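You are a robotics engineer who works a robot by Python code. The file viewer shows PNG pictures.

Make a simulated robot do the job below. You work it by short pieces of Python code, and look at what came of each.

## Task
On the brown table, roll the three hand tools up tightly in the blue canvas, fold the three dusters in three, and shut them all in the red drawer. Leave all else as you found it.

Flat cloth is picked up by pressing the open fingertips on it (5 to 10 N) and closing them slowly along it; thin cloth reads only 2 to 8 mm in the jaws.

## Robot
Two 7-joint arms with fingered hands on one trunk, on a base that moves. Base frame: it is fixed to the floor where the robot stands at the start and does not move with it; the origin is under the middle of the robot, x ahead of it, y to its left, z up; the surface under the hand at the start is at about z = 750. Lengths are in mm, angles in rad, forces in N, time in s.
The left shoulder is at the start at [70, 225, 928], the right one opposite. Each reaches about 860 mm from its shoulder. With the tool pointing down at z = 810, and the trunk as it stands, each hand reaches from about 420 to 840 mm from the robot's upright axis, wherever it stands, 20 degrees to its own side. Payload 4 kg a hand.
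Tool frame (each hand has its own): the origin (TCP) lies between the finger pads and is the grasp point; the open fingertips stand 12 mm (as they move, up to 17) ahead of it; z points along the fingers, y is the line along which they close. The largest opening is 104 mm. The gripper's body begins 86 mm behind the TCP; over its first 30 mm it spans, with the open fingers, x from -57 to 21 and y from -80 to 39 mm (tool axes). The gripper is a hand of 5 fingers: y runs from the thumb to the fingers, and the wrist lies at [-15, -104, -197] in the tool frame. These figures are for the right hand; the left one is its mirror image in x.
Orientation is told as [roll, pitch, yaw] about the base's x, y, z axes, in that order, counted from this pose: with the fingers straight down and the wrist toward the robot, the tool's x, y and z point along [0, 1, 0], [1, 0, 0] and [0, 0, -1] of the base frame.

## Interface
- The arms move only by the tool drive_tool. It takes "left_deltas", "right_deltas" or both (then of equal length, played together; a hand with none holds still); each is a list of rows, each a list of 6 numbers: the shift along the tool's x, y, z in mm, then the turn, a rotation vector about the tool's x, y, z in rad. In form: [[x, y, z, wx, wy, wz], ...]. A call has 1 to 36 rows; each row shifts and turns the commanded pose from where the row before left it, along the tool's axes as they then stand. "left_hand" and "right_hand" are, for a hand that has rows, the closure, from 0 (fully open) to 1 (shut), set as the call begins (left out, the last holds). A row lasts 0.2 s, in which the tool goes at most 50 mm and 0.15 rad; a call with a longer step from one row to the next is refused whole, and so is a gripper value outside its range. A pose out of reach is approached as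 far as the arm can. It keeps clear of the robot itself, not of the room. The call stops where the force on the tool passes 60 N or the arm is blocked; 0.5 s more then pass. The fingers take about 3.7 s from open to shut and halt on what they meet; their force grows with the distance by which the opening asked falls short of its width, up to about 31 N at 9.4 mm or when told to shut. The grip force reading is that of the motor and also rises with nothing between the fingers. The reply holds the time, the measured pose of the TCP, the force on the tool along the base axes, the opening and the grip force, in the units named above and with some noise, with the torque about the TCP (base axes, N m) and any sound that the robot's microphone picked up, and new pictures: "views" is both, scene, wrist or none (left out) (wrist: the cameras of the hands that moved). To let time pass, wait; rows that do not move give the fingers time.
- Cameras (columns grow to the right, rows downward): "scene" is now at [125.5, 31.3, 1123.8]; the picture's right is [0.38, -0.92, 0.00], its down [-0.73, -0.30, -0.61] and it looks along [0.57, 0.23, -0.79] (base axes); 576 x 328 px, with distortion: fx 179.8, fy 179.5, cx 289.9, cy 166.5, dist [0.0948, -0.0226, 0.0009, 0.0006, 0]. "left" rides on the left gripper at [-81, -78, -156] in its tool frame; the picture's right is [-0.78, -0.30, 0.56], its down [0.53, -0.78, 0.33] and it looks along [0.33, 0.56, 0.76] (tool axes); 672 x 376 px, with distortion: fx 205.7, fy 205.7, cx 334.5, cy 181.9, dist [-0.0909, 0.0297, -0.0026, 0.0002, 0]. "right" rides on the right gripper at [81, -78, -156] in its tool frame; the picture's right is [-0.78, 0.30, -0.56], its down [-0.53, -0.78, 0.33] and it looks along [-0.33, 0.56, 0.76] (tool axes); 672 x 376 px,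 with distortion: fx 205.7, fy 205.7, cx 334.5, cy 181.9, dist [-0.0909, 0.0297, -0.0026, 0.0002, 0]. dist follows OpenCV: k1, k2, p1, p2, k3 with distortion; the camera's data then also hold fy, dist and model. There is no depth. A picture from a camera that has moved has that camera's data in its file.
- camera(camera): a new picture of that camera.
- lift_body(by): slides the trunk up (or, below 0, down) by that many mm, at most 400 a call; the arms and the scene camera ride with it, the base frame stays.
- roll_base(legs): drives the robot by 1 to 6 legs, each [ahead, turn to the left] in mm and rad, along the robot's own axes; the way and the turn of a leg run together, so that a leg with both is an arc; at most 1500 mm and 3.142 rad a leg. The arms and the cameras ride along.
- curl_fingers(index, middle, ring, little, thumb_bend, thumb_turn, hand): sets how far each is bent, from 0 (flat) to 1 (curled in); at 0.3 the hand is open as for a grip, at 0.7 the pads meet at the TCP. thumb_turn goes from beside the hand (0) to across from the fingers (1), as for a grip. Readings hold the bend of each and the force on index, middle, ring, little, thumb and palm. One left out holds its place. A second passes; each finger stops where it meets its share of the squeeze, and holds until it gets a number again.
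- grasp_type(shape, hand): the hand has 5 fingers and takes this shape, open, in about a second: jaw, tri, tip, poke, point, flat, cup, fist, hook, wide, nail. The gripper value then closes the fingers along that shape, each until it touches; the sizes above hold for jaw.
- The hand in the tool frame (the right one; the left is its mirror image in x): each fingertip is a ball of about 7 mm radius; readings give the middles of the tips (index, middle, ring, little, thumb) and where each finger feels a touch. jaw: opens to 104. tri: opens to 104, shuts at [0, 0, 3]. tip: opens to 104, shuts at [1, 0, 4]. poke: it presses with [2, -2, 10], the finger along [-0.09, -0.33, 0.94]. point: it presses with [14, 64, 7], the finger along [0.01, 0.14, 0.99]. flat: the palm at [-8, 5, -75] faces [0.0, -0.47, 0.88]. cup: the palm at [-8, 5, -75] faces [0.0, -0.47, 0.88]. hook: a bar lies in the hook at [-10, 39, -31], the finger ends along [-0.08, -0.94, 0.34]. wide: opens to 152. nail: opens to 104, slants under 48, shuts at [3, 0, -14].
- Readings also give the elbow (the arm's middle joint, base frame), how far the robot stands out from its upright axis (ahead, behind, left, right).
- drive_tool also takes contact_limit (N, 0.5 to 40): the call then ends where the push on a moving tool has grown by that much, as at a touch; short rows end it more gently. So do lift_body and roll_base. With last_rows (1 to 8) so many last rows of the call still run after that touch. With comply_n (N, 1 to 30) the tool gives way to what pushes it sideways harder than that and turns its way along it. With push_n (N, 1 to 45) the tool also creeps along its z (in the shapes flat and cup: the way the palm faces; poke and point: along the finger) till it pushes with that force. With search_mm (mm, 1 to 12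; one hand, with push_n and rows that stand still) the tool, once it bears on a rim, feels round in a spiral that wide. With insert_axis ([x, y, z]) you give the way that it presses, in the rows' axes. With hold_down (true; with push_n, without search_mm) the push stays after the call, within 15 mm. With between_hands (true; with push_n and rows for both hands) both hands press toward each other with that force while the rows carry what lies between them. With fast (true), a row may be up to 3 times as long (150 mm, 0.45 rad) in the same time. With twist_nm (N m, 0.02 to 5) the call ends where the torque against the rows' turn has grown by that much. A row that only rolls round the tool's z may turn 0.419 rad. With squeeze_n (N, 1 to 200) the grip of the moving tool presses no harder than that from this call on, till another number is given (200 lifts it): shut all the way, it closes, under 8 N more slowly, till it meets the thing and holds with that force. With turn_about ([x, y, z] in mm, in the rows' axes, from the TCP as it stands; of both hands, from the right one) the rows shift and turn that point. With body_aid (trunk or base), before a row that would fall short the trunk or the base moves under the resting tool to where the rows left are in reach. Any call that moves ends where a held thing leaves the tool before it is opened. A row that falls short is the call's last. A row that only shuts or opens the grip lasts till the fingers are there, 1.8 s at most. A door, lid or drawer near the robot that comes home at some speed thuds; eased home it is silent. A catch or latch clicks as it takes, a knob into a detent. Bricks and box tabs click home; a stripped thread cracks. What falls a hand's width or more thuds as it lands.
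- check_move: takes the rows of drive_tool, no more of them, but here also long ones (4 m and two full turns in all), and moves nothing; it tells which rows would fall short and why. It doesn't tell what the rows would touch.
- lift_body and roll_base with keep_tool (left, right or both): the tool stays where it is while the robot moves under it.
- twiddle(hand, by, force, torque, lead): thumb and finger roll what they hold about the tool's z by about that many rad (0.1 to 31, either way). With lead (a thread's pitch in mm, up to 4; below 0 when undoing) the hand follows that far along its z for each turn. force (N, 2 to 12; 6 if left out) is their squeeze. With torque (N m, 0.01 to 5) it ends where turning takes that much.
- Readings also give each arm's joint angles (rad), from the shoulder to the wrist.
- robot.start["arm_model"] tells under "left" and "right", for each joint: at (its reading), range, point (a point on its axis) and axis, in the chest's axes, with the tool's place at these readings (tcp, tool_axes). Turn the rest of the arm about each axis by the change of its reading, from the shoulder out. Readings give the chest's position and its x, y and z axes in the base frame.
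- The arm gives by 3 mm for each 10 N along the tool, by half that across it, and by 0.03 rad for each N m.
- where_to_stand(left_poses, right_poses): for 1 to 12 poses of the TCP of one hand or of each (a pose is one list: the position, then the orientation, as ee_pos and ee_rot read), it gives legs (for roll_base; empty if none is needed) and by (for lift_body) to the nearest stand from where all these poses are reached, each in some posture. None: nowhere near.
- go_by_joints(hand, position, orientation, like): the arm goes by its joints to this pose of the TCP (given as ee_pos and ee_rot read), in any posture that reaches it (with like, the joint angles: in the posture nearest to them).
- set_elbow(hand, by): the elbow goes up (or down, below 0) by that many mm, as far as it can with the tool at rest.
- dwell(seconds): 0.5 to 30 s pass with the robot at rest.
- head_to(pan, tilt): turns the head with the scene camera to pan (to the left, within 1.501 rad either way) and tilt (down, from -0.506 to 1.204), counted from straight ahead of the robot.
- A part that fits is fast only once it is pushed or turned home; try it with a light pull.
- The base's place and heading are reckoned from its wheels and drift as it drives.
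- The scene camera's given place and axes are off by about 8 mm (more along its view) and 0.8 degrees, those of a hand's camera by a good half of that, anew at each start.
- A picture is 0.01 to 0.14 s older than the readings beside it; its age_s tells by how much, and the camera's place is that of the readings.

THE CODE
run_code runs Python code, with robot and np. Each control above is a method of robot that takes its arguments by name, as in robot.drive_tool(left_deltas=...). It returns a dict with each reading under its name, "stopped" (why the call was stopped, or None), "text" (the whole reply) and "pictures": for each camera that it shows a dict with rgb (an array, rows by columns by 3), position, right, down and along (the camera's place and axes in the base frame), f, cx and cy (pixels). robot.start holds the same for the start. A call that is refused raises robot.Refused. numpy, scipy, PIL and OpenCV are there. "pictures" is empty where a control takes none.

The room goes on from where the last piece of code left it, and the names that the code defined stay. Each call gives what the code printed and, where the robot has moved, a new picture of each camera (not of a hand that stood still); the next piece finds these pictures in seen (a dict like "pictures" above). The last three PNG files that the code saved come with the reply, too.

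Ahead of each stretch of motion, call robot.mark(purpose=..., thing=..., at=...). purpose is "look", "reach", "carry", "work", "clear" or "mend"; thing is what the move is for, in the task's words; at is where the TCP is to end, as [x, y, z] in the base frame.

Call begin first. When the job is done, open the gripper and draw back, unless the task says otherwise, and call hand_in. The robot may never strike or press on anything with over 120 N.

Request:
begin()

```text
The code runs in /workdir/runs/start0.
time_s: 0.0
left_ee_pos: [311.9, 433.6, 800.3]
left_ee_rot: [0.0, 0.0, 0.0]
left_contact_force: [0.0, 0.0, 0.0]
left_wrist_torque: [0.0, 0.0, 0.0]
left_gripper_width: 103.8
left_grasp_force: 0.0
left_shape: jaw
left_bend: [0.3, 0.3, 0.3, 0.3, 0.3, 0.97]
left_finger forces: [0.0, 0.0, 0.0, 0.1, 0.1, 0.0]
left_fingertips: [[-6.1, 58.0, 3.1], [10.1, 59.0, 3.6], [27.6, 60.4, -0.2], [43.4, 56.8, -19.2], [-0.4, -58.7, 1.4]]
left_joint angles: [1.117, 2.248, -1.045, 2.395, 1.71, -0.846, 0.278]
left_elbow: [-99.0, 493.0, 1021.0]
right_ee_pos: [433.2, 84.7, 821.4]
right_ee_rot: [0.0, 0.002, 0.0]
right_contact_force: [0.0, 0.0, 0.0]
right_wrist_torque: [0.0, 0.0, 0.0]
right_gripper_width: 103.8
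right_grasp_force: 0.2
right_shape: jaw
right_bend: [0.3, 0.3, 0.3, 0.3, 0.3, 0.97]
right_finger forces: [0.1, 0.0, 0.1, 0.0, 0.0, 0.1]
right_fingertips: [[6.4, 57.6, 2.8], [-11.2, 59.6, 4.2], [-28.0, 59.1, -0.3], [-44.0, 56.8, -18.6], [0.3, -58.5, 1.6]]
right_joint angles: [1.874, 0.094, -1.541, 1.911, -1.894, 1.679, -1.347]
right_elbow: [385.0, -236.0, 1027.0]
trunk travel left (down, up): [-423.0, 517.0]
robot x, y, heading: [0.8, 2.1, 0.003]
stands out: [510.0, 270.0, 570.0, 310.0]
chest position: [0.1, 0.2, 927.7]
chest axes: [[1.0, 0.0, -0.0001], [0.0, 1.0, -0.0002], [0.0001, 0.0002, 1.0]]
head pan, tilt: [0.391, 0.909]
at 0 s; pictures: scene, right, left
```

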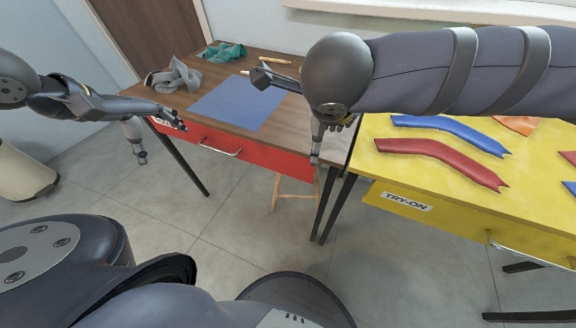

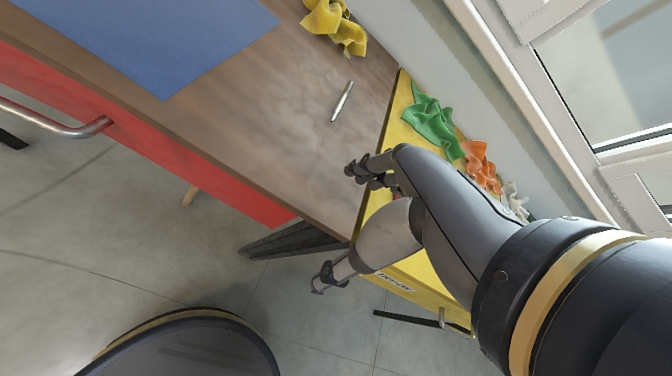

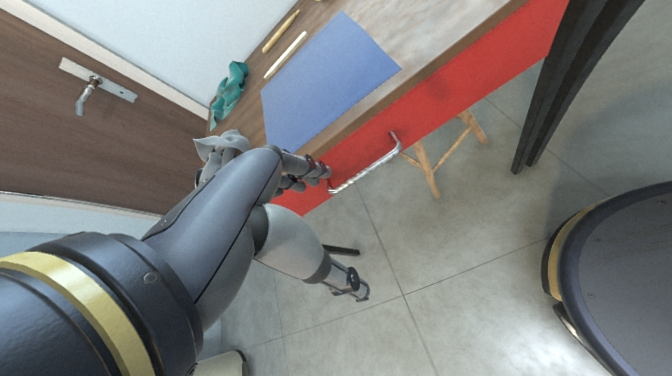

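```python
import cv2, json
from PIL import Image
print(robot.start.keys())
for k,v in robot.start.items():
    if k not in('pictures','text'): print(k, v)
P=robot.start['pictures']
for k,p in P.items():
    print(k,{a:b for a,b in p.items() if a!='rgb'})
def save(p,name,s=3,box=None):
    im=p['rgb'] if isinstance(p,dict) else p
    if box: im=im[box[1]:box[3],box[0]:box[2]]
    im=cv2.resize(im,None,fx=s,fy=s,interpolation=cv2.INTER_CUBIC)
    Image.fromarray(im).save(name)
save(P['scene'],'a.png',5,(100,10,400,200))
save(P['right'],'b.png',2.5)
save(P['left'],'c.png',2.5)
```

```text
dict_keys(['stopped', 'text', 'time_s', 'left_ee_pos', 'left_ee_rot', 'left_contact_force', 'left_wrist_torque', 'left_gripper_width', 'left_grasp_force', 'left_shape', 'left_bend', 'left_finger forces', 'left_fingertips', 'left_joint angles', 'left_elbow', 'right_ee_pos', 'right_ee_rot', 'right_contact_force', 'right_wrist_torque', 'right_gripper_width', 'right_grasp_force', 'right_shape', 'right_bend', 'right_finger forces', 'right_fingertips', 'right_joint angles', 'right_elbow', 'trunk travel left (down, up)', 'robot x, y, heading', 'stands out', 'chest position', 'chest axes', 'head pan, tilt', 'pictures', 'arm_model'])
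stopped None
time_s 0.0
left_ee_pos [311.9, 433.6, 800.3]
left_ee_rot [0.0, 0.0, 0.0]
left_contact_force [0.0, 0.0, 0.0]
left_wrist_torque [0.0, 0.0, 0.0]
left_gripper_width 103.8
left_grasp_force 0.0
left_shape jaw
left_bend [0.3, 0.3, 0.3, 0.3, 0.3, 0.97]
left_finger forces [0.0, 0.0, 0.0, 0.1, 0.1, 0.0]
left_fingertips [[-6.1, 58.0, 3.1], [10.1, 59.0, 3.6], [27.6, 60.4, -0.2], [43.4, 56.8, -19.2], [-0.4, -58.7, 1.4]]
left_joint angles [1.117, 2.248, -1.045, 2.395, 1.71, -0.846, 0.278]
left_elbow [-99.0, 493.0, 1021.0]
right_ee_pos [433.2, 84.7, 821.4]
right_ee_rot [0.0, 0.002, 0.0]
right_contact_force [0.0, 0.0, 0.0]
right_wrist_torque [0.0, 0.0, 0.0]
right_gripper_width 103.8
right_grasp_force 0.2
right_shape jaw
right_bend [0.3, 0.3, 0.3, 0.3, 0.3, 0.97]
right_finger forces [0.1, 0.0, 0.1, 0.0, 0.0, 0.1]
right_fingertips [[6.4, 57.6, 2.8], [-11.2, 59.6, 4.2], [-28.0, 59.1, -0.3], [-44.0, 56.8, -18.6], [0.3, -58.5, 1.6]]
right_joint angles [1.874, 0.094, -1.541, 1.911, -1.894, 1.679, -1.347]
right_elbow [385.0, -236.0, 1027.0]
trunk travel left (down, up) [-423.0, 517.0]
robot x, y, heading [0.8, 2.1, 0.003]
stands out [510.0, 270.0, 570.0, 310.0]
chest position [0.1, 0.2, 927.7]
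chest axes [[1.0, 0.0, -0.0001], [0.0, 1.0, -0.0002], [0.0001, 0.0002, 1.0]]
head pan, tilt [0.391, 0.909]
arm_model {'left': {'at': [1.11753, 2.24729, -1.04528, 2.39512, 1.7106, -0.84631, 0.27733], 'range': [[-1.15192, 2.96706], [-0.40143, 2.56563], [-2.56563, 2.56563], [0.03491, 2.51327], [-2.86234, 2.86234], [-2.00713, 2.00713], [-3.00197, 3.00197]], 'point': [[69.9, 154.8, 0.1], [69.9, 224.8, 0.1], [14.2, 302.0, 27.3], [-99.3, 493.0, 93.7], [1.8, 491.2, 90.3], [207.2, 448.0, 70.2], [240.3, 448.1, 26.2]], 'axis': [[0.0, -1.0, -0.0002], [0.4378, -0.0002, 0.899], [0.5628, -0.7797, -0.2743], [-0.027, 0.3143, -0.9489], [-0.9742, 0.2047, 0.0955], [-0.2183, -0.9617, -0.1656], [-0.6023, -0.0007, 0.7983]], 'slides': [False, False, False, False, False, False, False], 'tcp': [311.7, 433.2, -127.0], 'tool_axes': [[-0.0003, 1.0, 0.0007], [1.0, 0.0003, 0.0006], [0.0006, 0.0007, -1.0]]}, 'right': {'at': [1.87501, 0.09372, -1.54147, 1.91079, -1.89298, 1.67813, -1.34705], 'range': [[-1.15192, 2.96706], [-0.40143, 2.56563], [-2.56563, 2.56563], [0.03491, 2.51327], [-2.86234, 2.86234], [-2.00713, 2.00713], [-3.00197, 3.00197]], 'point': [[69.9, -155.2, 0.0], [69.9, -225.2, 0.0], [163.9, -234.5, 29.6], [385.0, -236.2, 99.6], [379.5, -135.2, 101.0], [328.8, 69.2, 91.2], [361.8, 69.2, 47.2]], 'axis': [[0.0, -1.0, -0.0002], [0.2997, 0.0002, -0.954], [0.9499, -0.0937, 0.2983], [-0.3022, -0.0294, 0.9528], [-0.2408, 0.9695, -0.0465], [-0.7791, -0.2217, -0.5863], [0.6012, 0.0005, -0.7991]], 'slides': [False, False, False, False, False, False, False], 'tcp': [433.0, 84.3, -106.1], 'tool_axes': [[-0.0001, 1.0, 0.0005], [1.0, 0.0001, -0.0008], [-0.0008, 0.0005, -1.0]]}}
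scene {'position': array([ 125.5,   31.3, 1123.8]), 'right': array([ 3.809e-01, -9.246e-01,  2.000e-04]), 'down': array([-0.7293, -0.3005, -0.6147]), 'along': array([ 0.5684,  0.234 , -0.7887]), 'f': 179.8, 'cx': 289.9, 'cy': 166.5, 'fy': 179.5, 'dist': array([ 0.0948, -0.0226,  0.0009,  0.0006,  0.    ]), 'model': 'radial', 'age_s': 0.052}
right {'position': array([356. , 166.4, 976.9]), 'right': array([ 0.2956, -0.7764,  0.5566]), 'down': array([-0.7782, -0.5336, -0.3311]), 'along': array([ 0.5541, -0.3354, -0.7619]), 'f': 205.7, 'cx': 334.5, 'cy': 181.9, 'fy': 205.7, 'dist': array([-0.0909,  0.0297, -0.0026,  0.0002,  0.    ]), 'model': 'radial', 'age_s': 0.027}
left {'position': array([234.2, 352.1, 956.4]), 'right': array([-0.2971, -0.7758, -0.5566]), 'down': array([-0.7762,  0.5358, -0.3325]), 'along': array([ 0.5562,  0.3332, -0.7613]), 'f': 205.7, 'cx': 334.5, 'cy': 181.9, 'fy': 205.7, 'dist': array([-0.0909,  0.0297, -0.0026,  0.0002,  0.    ]), 'model': 'radial', 'age_s': 0.052}
at 0 s; pictures: a.png, b.png, c.png
```

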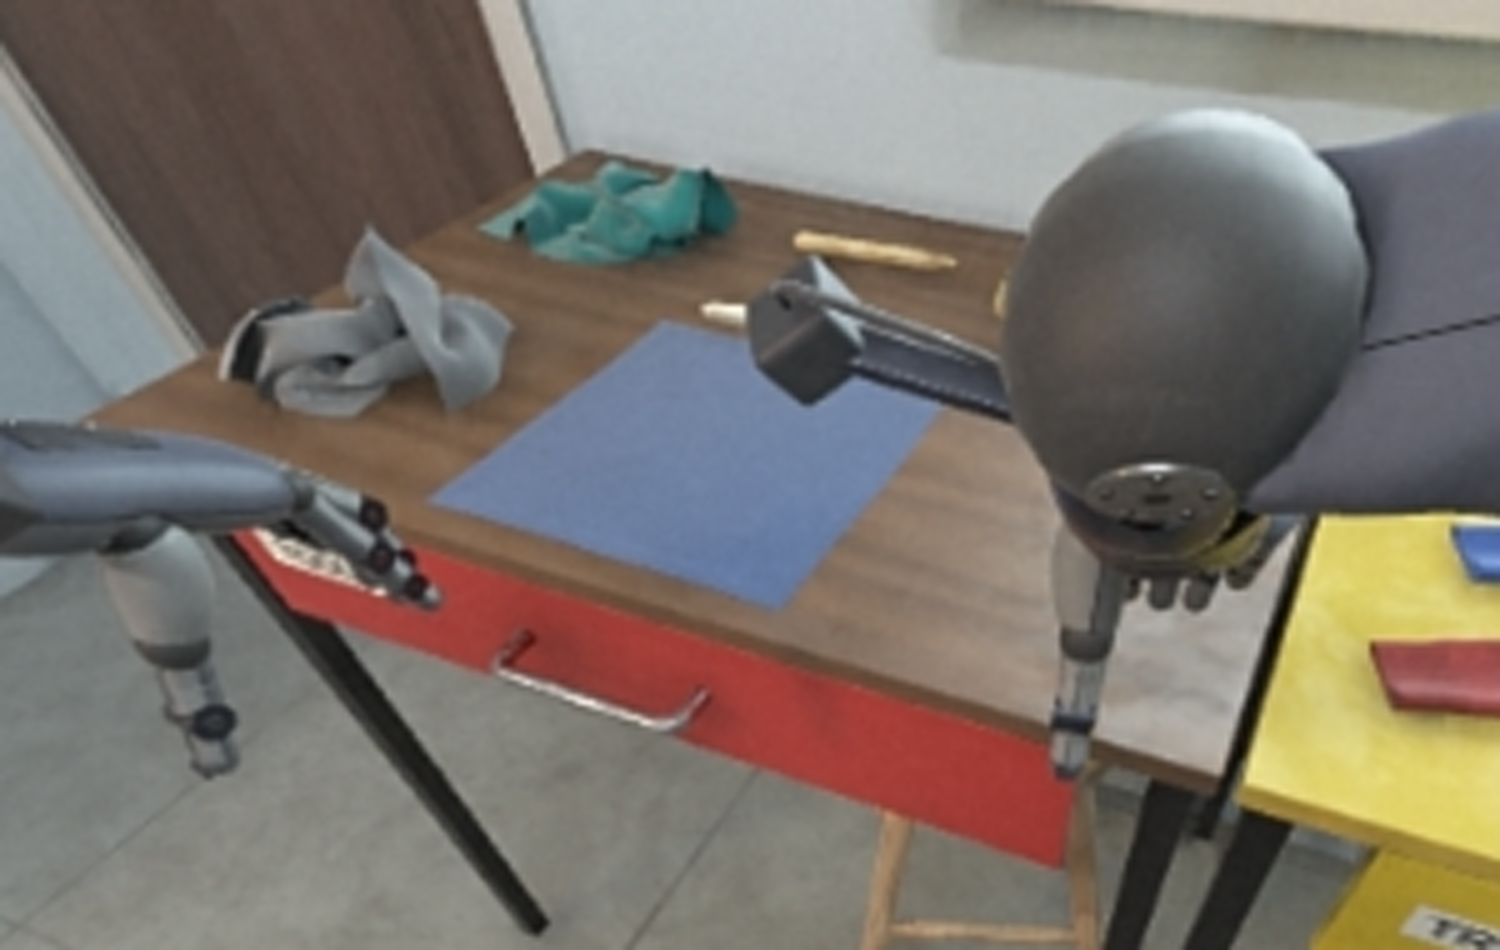

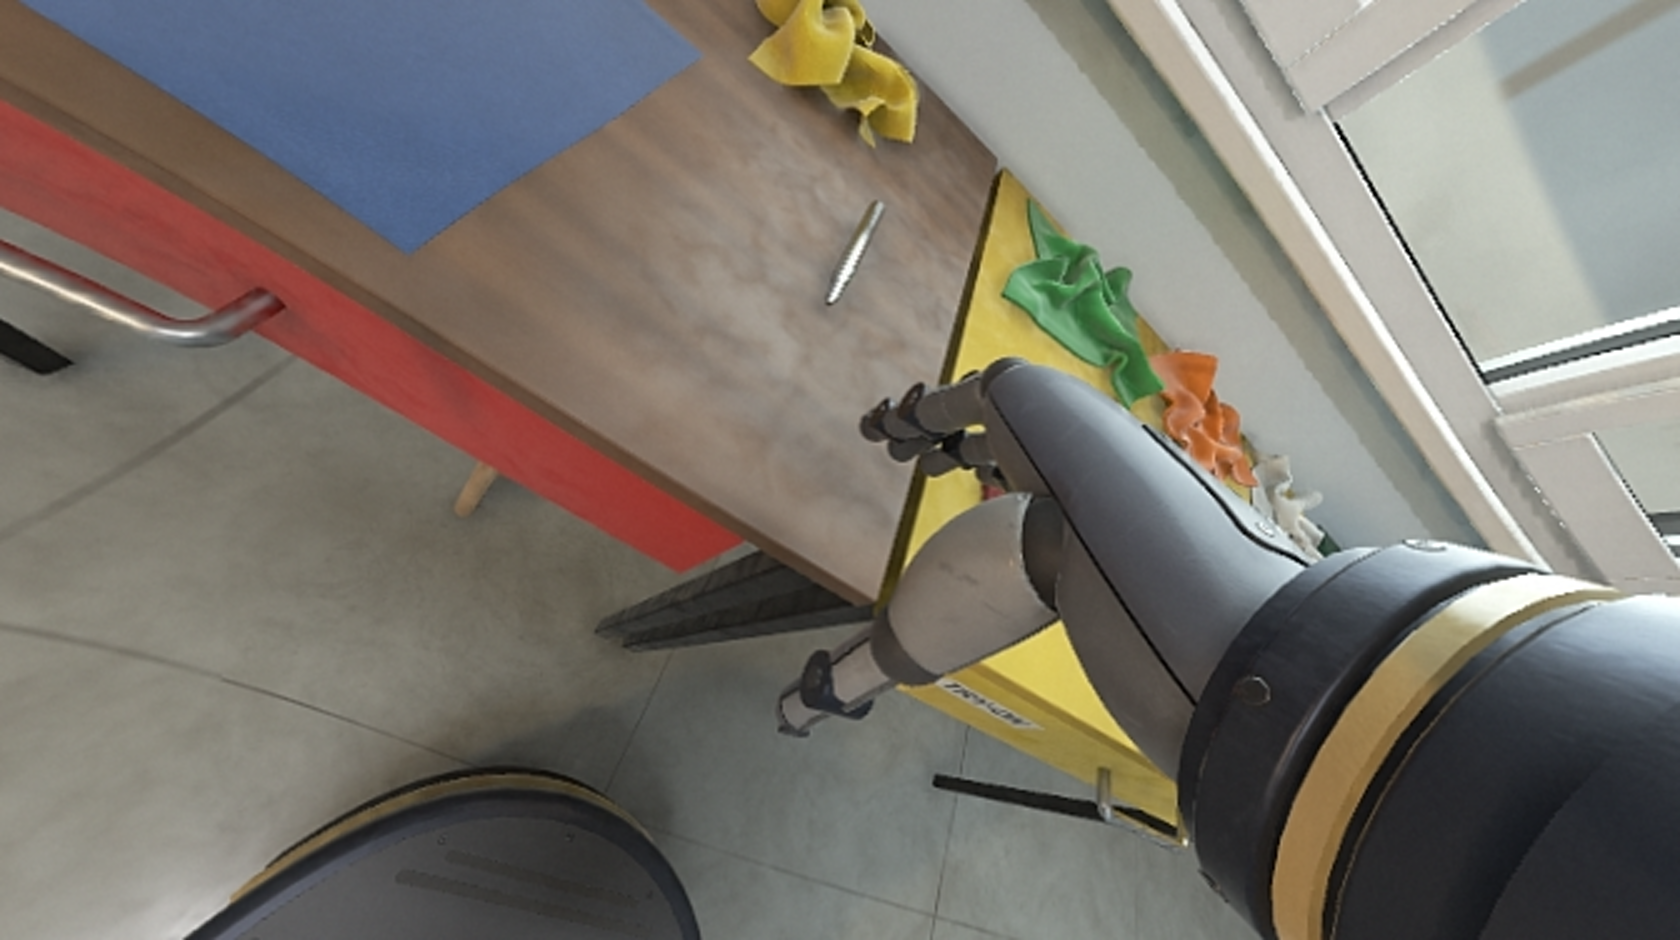

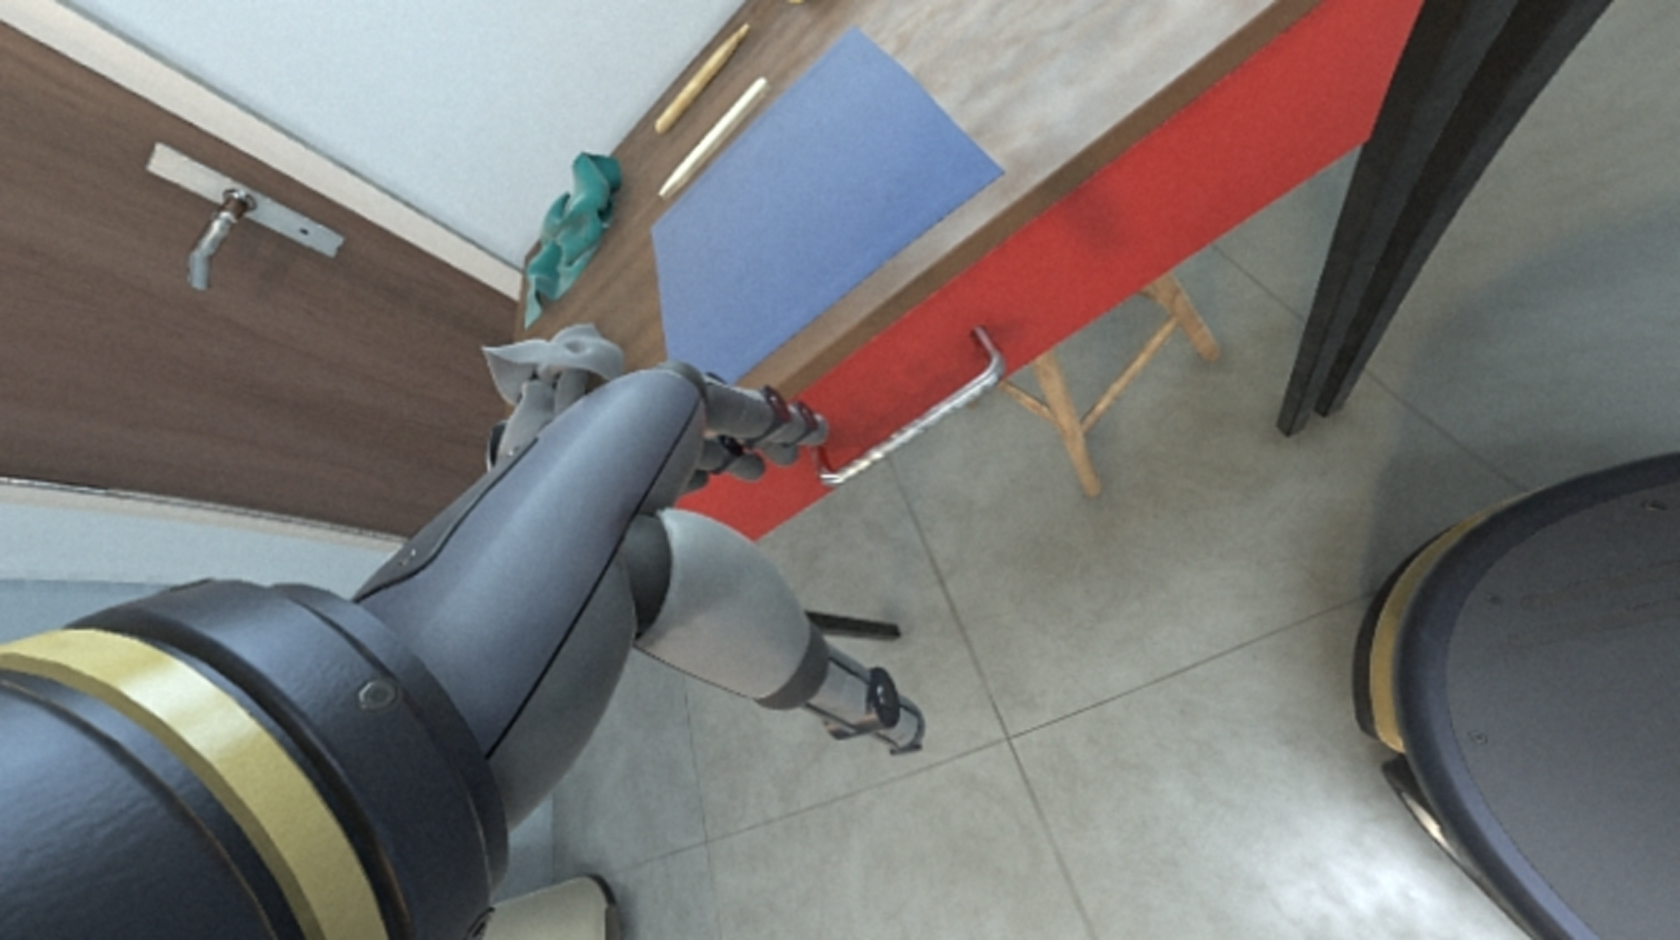

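```python
from scipy.spatial.transform import Rotation as Rot
def Kof(p): return np.array([[p['f'],0,p['cx']],[0,p.get('fy',p['f']),p['cy']],[0,0,1.]])
def Rof(p): return np.array([p['right'],p['down'],p['along']],float)
def proj(p,X):
    X=np.asarray(X,float); sh=X.shape[:-1]; X=X.reshape(-1,3)
    c=(X-p['position'])@Rof(p).T
    z=np.where(c[:,2]>1e-3,c[:,2],np.nan)
    x=c[:,0]/z;y=c[:,1]/z
    k1,k2,p1,p2,k3=p['dist']; r2=x*x+y*y
    f=1+k1*r2+k2*r2**2+k3*r2**3
    xd=x*f+2*p1*x*y+p2*(r2+2*x*x); yd=y*f+p1*(r2+2*y*y)+2*p2*x*y
    u=p['f']*xd+p['cx']; v=p.get('fy',p['f'])*yd+p['cy']
    bad=r2>4.2
    u[bad]=np.nan; v[bad]=np.nan
    return np.stack([u,v],-1).reshape(*sh,2)
def ray(p,uv):
    uv=np.asarray(uv,float).reshape(-1,1,2)
    n=cv2.undistortPointsIter(uv,Kof(p),np.array(p['dist'],float),None,None,(cv2.TERM_CRITERIA_COUNT|cv2.TERM_CRITERIA_EPS,100,1e-9)).reshape(-1,2)
    d=np.c_[n,np.ones(len(n))]@Rof(p)
    return d/np.linalg.norm(d,axis=1,keepdims=True)
def bp(p,uv,z=750):
    d=ray(p,uv); t=(z-p['position'][2])/d[:,2]
    return p['position']+d*t[:,None]
def tri(*obs):
    A=np.zeros((3,3));b=np.zeros(3)
    for p,uv in obs:
        d=ray(p,uv)[0];M=np.eye(3)-np.outer(d,d);A+=M;b+=M@p['position']
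    X=np.linalg.solve(A,b)
    res=[np.linalg.norm(np.cross(X-p['position'],ray(p,uv)[0])) for p,uv in obs]
    return X.round(1),np.round(res,1)
def ortho(p,xr,yr,z=750,s=1.5,grid=50,name=None):
    xs=np.arange(xr[1],xr[0],-1/s); ys=np.arange(yr[1],yr[0],-1/s)
    Xg,Yg=np.meshgrid(xs,ys,indexing='ij')
    uv=proj(p,np.stack([Xg,Yg,np.full_like(Xg,z)],-1)); uv=np.nan_to_num(uv,nan=-10).astype(np.float32)
    im=cv2.remap(p['rgb'],uv[...,0],uv[...,1],cv2.INTER_CUBIC)
    im=np.ascontiguousarray(im)
    if grid:
        ov=im.copy()
        for x in range(int(np.ceil(xr[0]/grid)*grid),int(xr[1])+1,grid):
            r=int(round((xr[1]-x)*s)); cv2.line(ov,(0,r),(im.shape[1],r),(255,255,255),1)
        for y in range(int(np.ceil(yr[0]/grid)*grid),int(yr[1])+1,grid):
            c=int(round((yr[1]-y)*s)); cv2.line(ov,(c,0),(c,im.shape[0]),(255,255,255),1)
        im=cv2.addWeighted(im,0.75,ov,0.25,0)
        for x in range(int(np.ceil(xr[0]/grid)*grid),int(xr[1])+1,grid):
            r=int(round((xr[1]-x)*s)); cv2.putText(im,str(x),(2,r-2),0,0.45,(255,255,0),1,cv2.LINE_AA)
        for y in range(int(np.ceil(yr[0]/grid)*grid),int(yr[1])+1,grid):
            c=int(round((yr[1]-y)*s)); cv2.putText(im,str(y),(c+2,12),0,0.45,(255,255,0),1,cv2.LINE_AA)
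    if name: Image.fromarray(im).save(name)
    return im
ortho(P['scene'],(250,1100),(-100,1050),s=1.2,name='a.png')
ortho(P['right'],(250,1100),(-100,1050),s=1.2,name='b.png')
ortho(P['left'],(250,1100),(-100,1050),s=1.2,name='c.png')
S,Rr,L=P['scene'],P['right'],P['left']
def sc(u,v): return (100+(u+.5)/5-.5,10+(v+.5)/5-.5)
def w(u,v): return ((u+.5)/2.5-.5,(v+.5)/2.5-.5)
print(tri((S,sc(780,610)),(Rr,w(411,254)),(L,w(1004,173))))
print(tri((Rr,w(702,58)),(L,w(855,26))))
print(tri((S,sc(663,320)),(L,w(652,232))))
print('handle',tri((S,sc(703,695)),(Rr,w(268,300)),(L,w(979,330))))
print('handle',tri((S,sc(675,727)),(Rr,w(190,335)),(L,w(998,372))))
print('handle',tri((S,sc(498,668)),(L,w(828,480))))
print('drawer corner',tri((S,sc(1062,868)),(Rr,w(680,573)),(L,w(1368,140))))
```

```text
(array([482.4, 288.5, 747.1]), array([4.7, 4.7, 1. ]))
(array([759.1, 280.6, 743.1]), array([2.9, 2.9]))
(array([754.1, 549.2, 750.6]), array([4., 4.]))
handle (array([459.5, 347. , 672.2]), array([5.2, 5. , 0.8]))
handle (array([429.6, 352.9, 666.1]), array([4.3, 3.9, 1.5]))
handle (array([420.9, 485.1, 681.7]), array([0.8, 0.8]))
drawer corner (array([458.7,  87.2, 606.1]), array([1.8, 1.2, 2.3]))
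at 0 s; pictures: a.png, b.png, c.png
```

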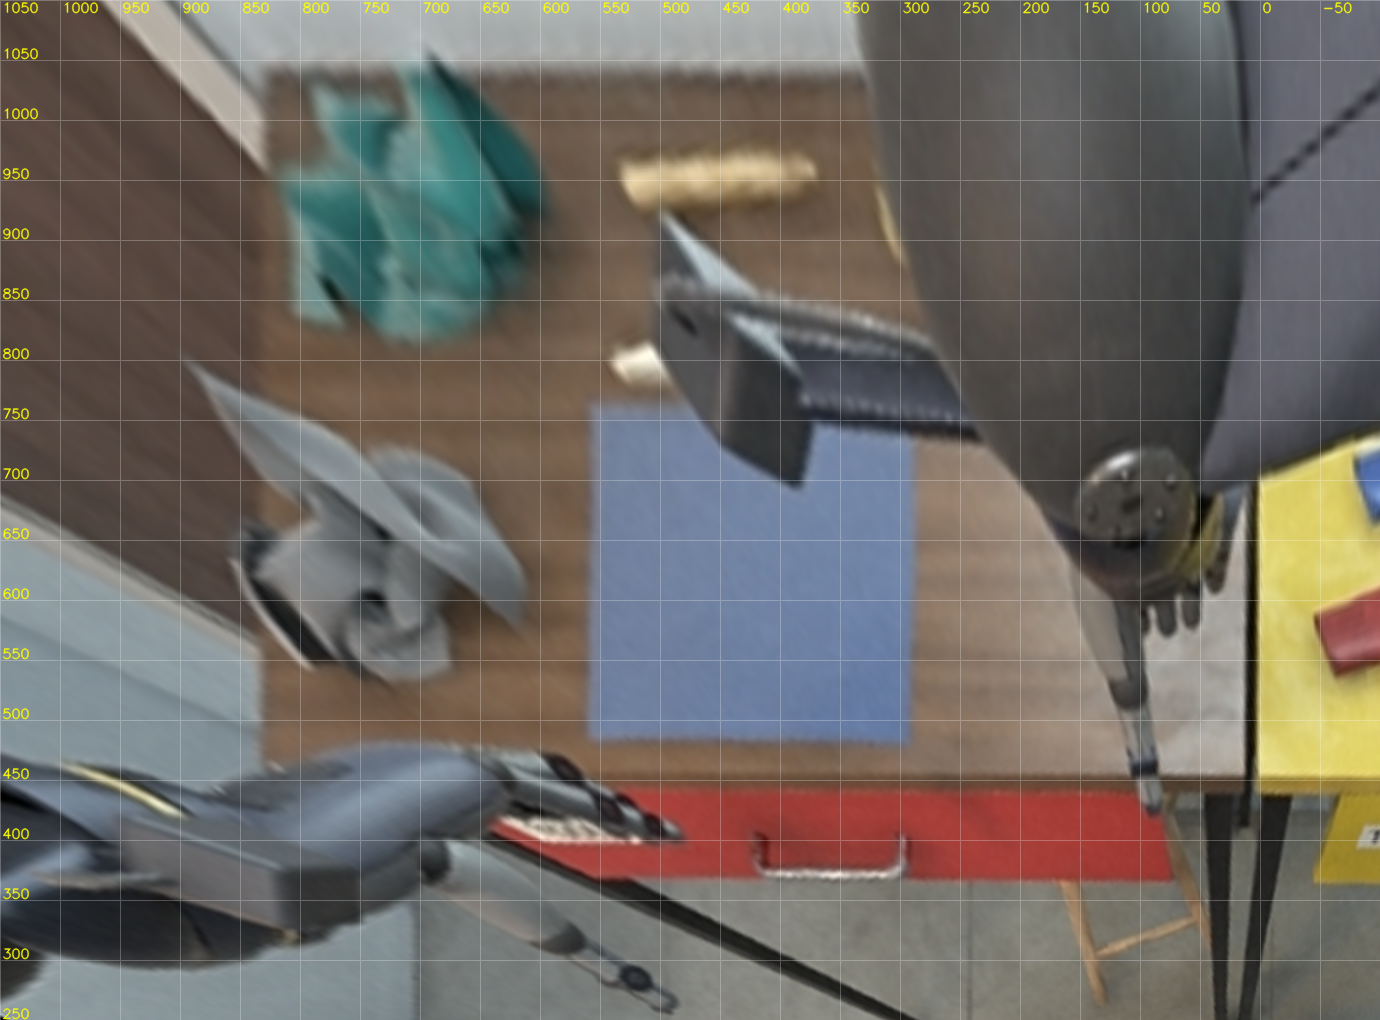

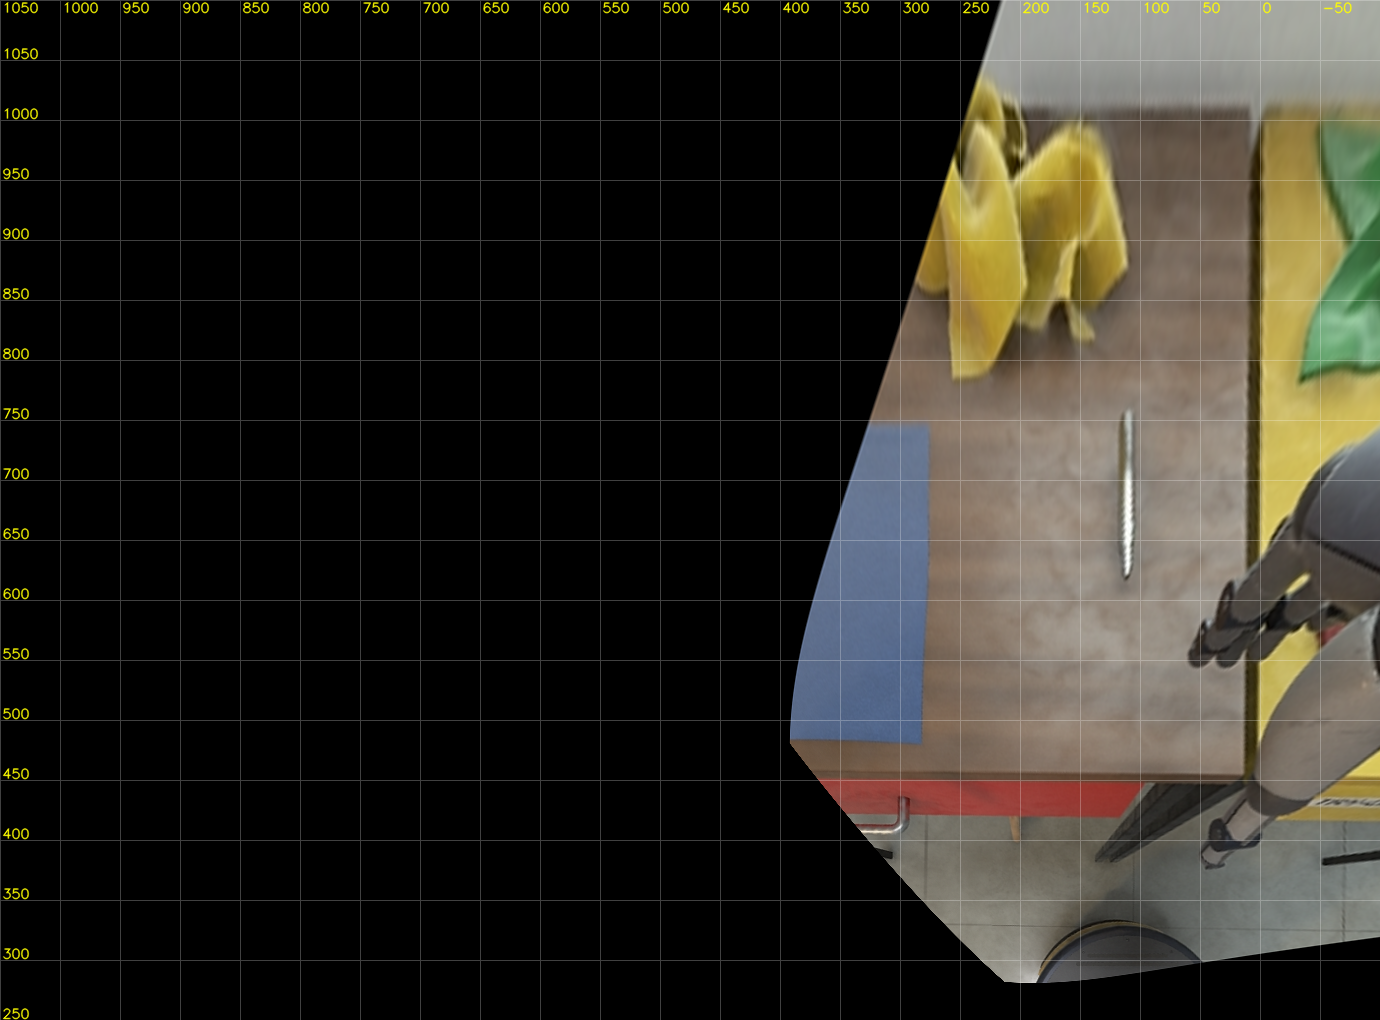

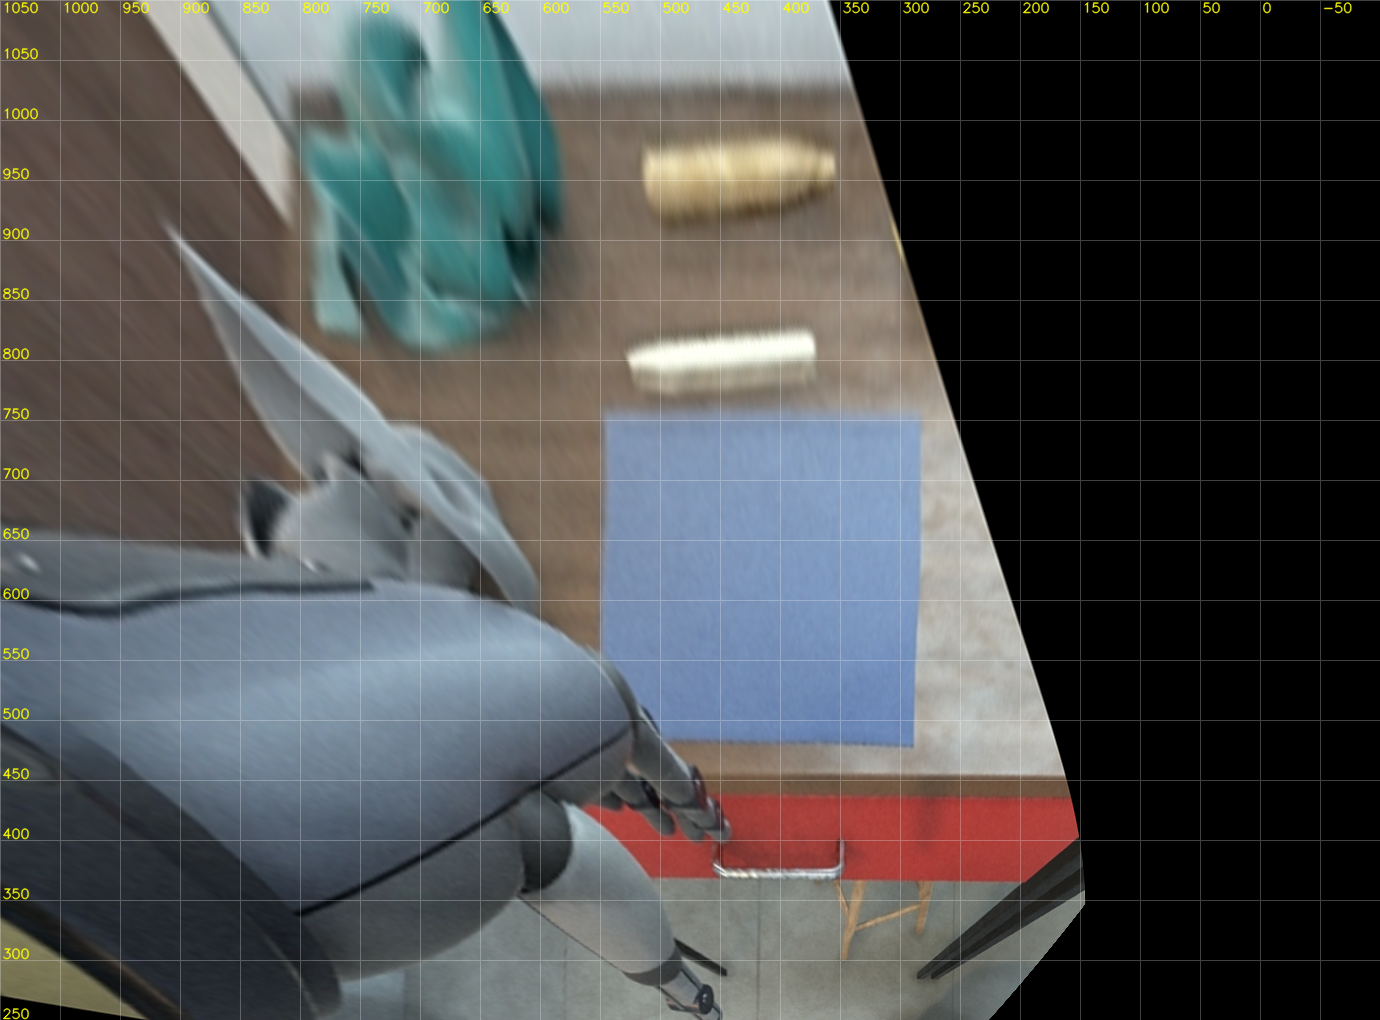

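```python
import time
AM=robot.start['arm_model']
R0=np.array([[0,1,0],[1,0,0],[0,0,-1.]]).T
def rpy2R(r): return Rot.from_euler('xyz',r).as_matrix()@R0
def R2rpy(R): return Rot.from_matrix(R@R0.T).as_euler('xyz')
def rv(a,t):
    a=np.asarray(a,float);a=a/np.linalg.norm(a);K=np.array([[0,-a[2],a[1]],[a[2],0,-a[0]],[-a[1],a[0],0]])
    return np.eye(3)+np.sin(t)*K+(1-np.cos(t))*K@K
def fk(h,q):
    m=AM[h];R=np.eye(3);t=np.zeros(3);pts=[];axs=[]
    for i in range(7):
        p=np.array(m['point'][i]);a=np.array(m['axis'][i])
        pts.append(R@p+t);axs.append(R@a)
        Ri=rv(a,q[i]-m['at'][i]); t=t+R@(p-Ri@p); R=R@Ri
    return R@np.array(m['tcp'])+t,R@np.array(m['tool_axes']).T,np.array(pts),np.array(axs)
def ik(h,p,R,q0,it=80):
    rg=np.array(AM[h]['range']);q=np.array(q0,float)
    for k in range(it):
        pp,RR,pts,axs=fk(h,q)
        e=np.r_[(p-pp)/300,Rot.from_matrix(R@RR.T).as_rotvec()]
        if np.linalg.norm(e)<1e-3: return q,True
        J=np.vstack([np.cross(axs,pp-pts).T/300,axs.T])
        act=np.ones(7)
        for _ in range(2):
            Ja=J*act; dq=Ja.T@np.linalg.solve(Ja@Ja.T+2e-3*np.eye(6),e)
            act=np.where(((q<=rg[:,0]+.031)&(dq<0))|((q>=rg[:,1]-.031)&(dq>0)),0,act)
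        dq*=min(1,0.4/max(1e-9,np.abs(dq).max()))
        q=np.clip(q+dq,rg[:,0]+.03,rg[:,1]-.03)
    return q,False
for h in AM:
    p,R,pts,axs=fk(h,[0,0,0,0,0,0,0]); print(h,p.round(),R.round(2),pts.round(),axs.round(2),sep='\n')
print(robot.where_to_stand(right_poses=[[940,440,760,0,0,0],[500,330,760,0,0,0]],left_poses=[[500,500,760,0,0,0],[850,700,760,0,0,0]]))
print([m for m in dir(robot) if not m.startswith('_')])
```

```text
left
[  35.  210. -860.]
[[ 0.   0.8 -0.6]
 [ 1.   0.   0. ]
 [ 0.  -0.6 -0.8]]
[[  70.  155.    0.]
 [  70.  225.    0.]
 [  70.  225.  -99.]
 [  90.  225. -330.]
 [  70.  225. -429.]
 [  70.  225. -640.]
 [  70.  225. -695.]]
[[ 0. -1. -0.]
 [ 1. -0.  0.]
 [-0. -0.  1.]
 [ 0. -1. -0.]
 [-0. -0.  1.]
 [-0. -1. -0.]
 [-0. -0.  1.]]
right
[  35. -210. -860.]
[[ 0.   0.8 -0.6]
 [ 1.  -0.  -0. ]
 [-0.  -0.6 -0.8]]
[[  70. -155.    0.]
 [  70. -225.   -0.]
 [  70. -225.  -99.]
 [  90. -225. -330.]
 [  70. -225. -429.]
 [  70. -225. -640.]
 [  70. -225. -695.]]
[[ 0. -1. -0.]
 [-1.  0. -0.]
 [ 0.  0. -1.]
 [-0. -1. -0.]
 [ 0.  0. -1.]
 [ 0. -1. -0.]
 [ 0.  0. -1.]]
{'stopped': None, 'text': 'legs: [[0.0, 1.052], [604.7, 0.0], [0.0, -0.791]]\nby: 300.0', 'legs': [[0.0, 1.052], [604.7, 0.0], [0.0, -0.791]], 'by': 300.0, 'pictures': {}}
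['Refused', 'start']
at 0 s; pictures: scene
```

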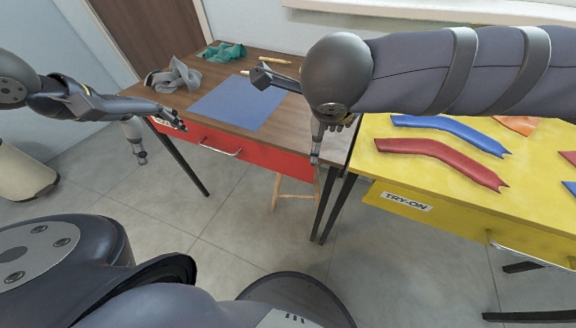

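```python
ST=dict(robot.start)
def upd(r):
    global ST
    for k,v in r.items():
        if k not in('pictures',): ST[k]=v
    return r
def brief(r,hs=('left','right')):
    s='t=%.1f stop=%s'%(r.get('time_s',-1),r.get('stopped'))
    for h in hs:
        if h+'_ee_pos' in r:
            s+='\n  %s p=%s rot=%s F=%s w=%s g=%s ff=%s'%(h,r[h+'_ee_pos'],r[h+'_ee_rot'],r[h+'_contact_force'],r[h+'_gripper_width'],r[h+'_grasp_force'],r[h+'_finger forces'])
    for k in r:
        if 'sound' in k or 'heard' in k: s+='\n  %s: %s'%(k,r[k])
    print(s)
robot.mark(purpose='look',thing='brown table',at=[433,85,1071])
r=upd(robot.lift_body(by=250)); print(r['text'])
r=upd(robot.head_to(pan=1.1,tilt=0.8)); save(r['pictures']['scene'],'a.png',2.5)
S1=r['pictures']['scene']
ortho(S1,(-800,1200),(-200,2000),z=0,s=0.5,grid=200,name='b.png')
```

```text
time_s: 3.7
left_ee_pos: [312.0, 434.1, 1049.8]
left_ee_rot: [0.0, 0.0, 0.0]
left_contact_force: [1.6, 0.5, -0.9]
left_wrist_torque: [-0.05, 0.04, -0.06]
left_gripper_width: 103.8
left_grasp_force: 0.1
left_shape: jaw
left_bend: [0.3, 0.3, 0.3, 0.3, 0.3, 0.97]
left_finger forces: [0.0, 0.0, 0.0, 0.0, 0.0, 0.0]
left_fingertips: [[-6.1, 58.0, 3.1], [10.1, 59.0, 3.6], [27.6, 60.4, -0.2], [43.4, 56.8, -19.2], [-0.4, -58.7, 1.4]]
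left_joint angles: [1.117, 2.246, -1.049, 2.395, 1.709, -0.845, 0.276]
left_elbow: [-99.0, 493.0, 1272.0]
right_ee_pos: [433.2, 84.8, 1070.1]
right_ee_rot: [0.0, 0.002, 0.0]
right_contact_force: [-2.0, -1.0, -1.3]
right_wrist_torque: [0.15, -0.27, 0.17]
right_gripper_width: 103.8
right_grasp_force: 0.1
right_shape: jaw
right_bend: [0.3, 0.3, 0.3, 0.3, 0.3, 0.97]
right_finger forces: [0.1, 0.0, 0.0, 0.1, 0.0, 0.1]
right_fingertips: [[6.4, 57.6, 2.8], [-11.2, 59.6, 4.2], [-28.0, 59.1, -0.3], [-44.0, 56.8, -18.6], [0.3, -58.5, 1.6]]
right_joint angles: [1.873, 0.094, -1.543, 1.913, -1.895, 1.677, -1.346]
right_elbow: [385.0, -236.0, 1277.0]
trunk travel left (down, up): [-673.0, 267.0]
robot x, y, heading: [0.8, 2.1, 0.003]
stands out: [510.0, 270.0, 570.0, 310.0]
chest position: [0.3, 0.5, 1178.1]
chest axes: [[1.0, 0.0, -0.0002], [0.0, 1.0, -0.0004], [0.0002, 0.0004, 1.0]]
head pan, tilt: [0.391, 0.909]
at 5 s; pictures: scene, right, left, a.png, b.png
```

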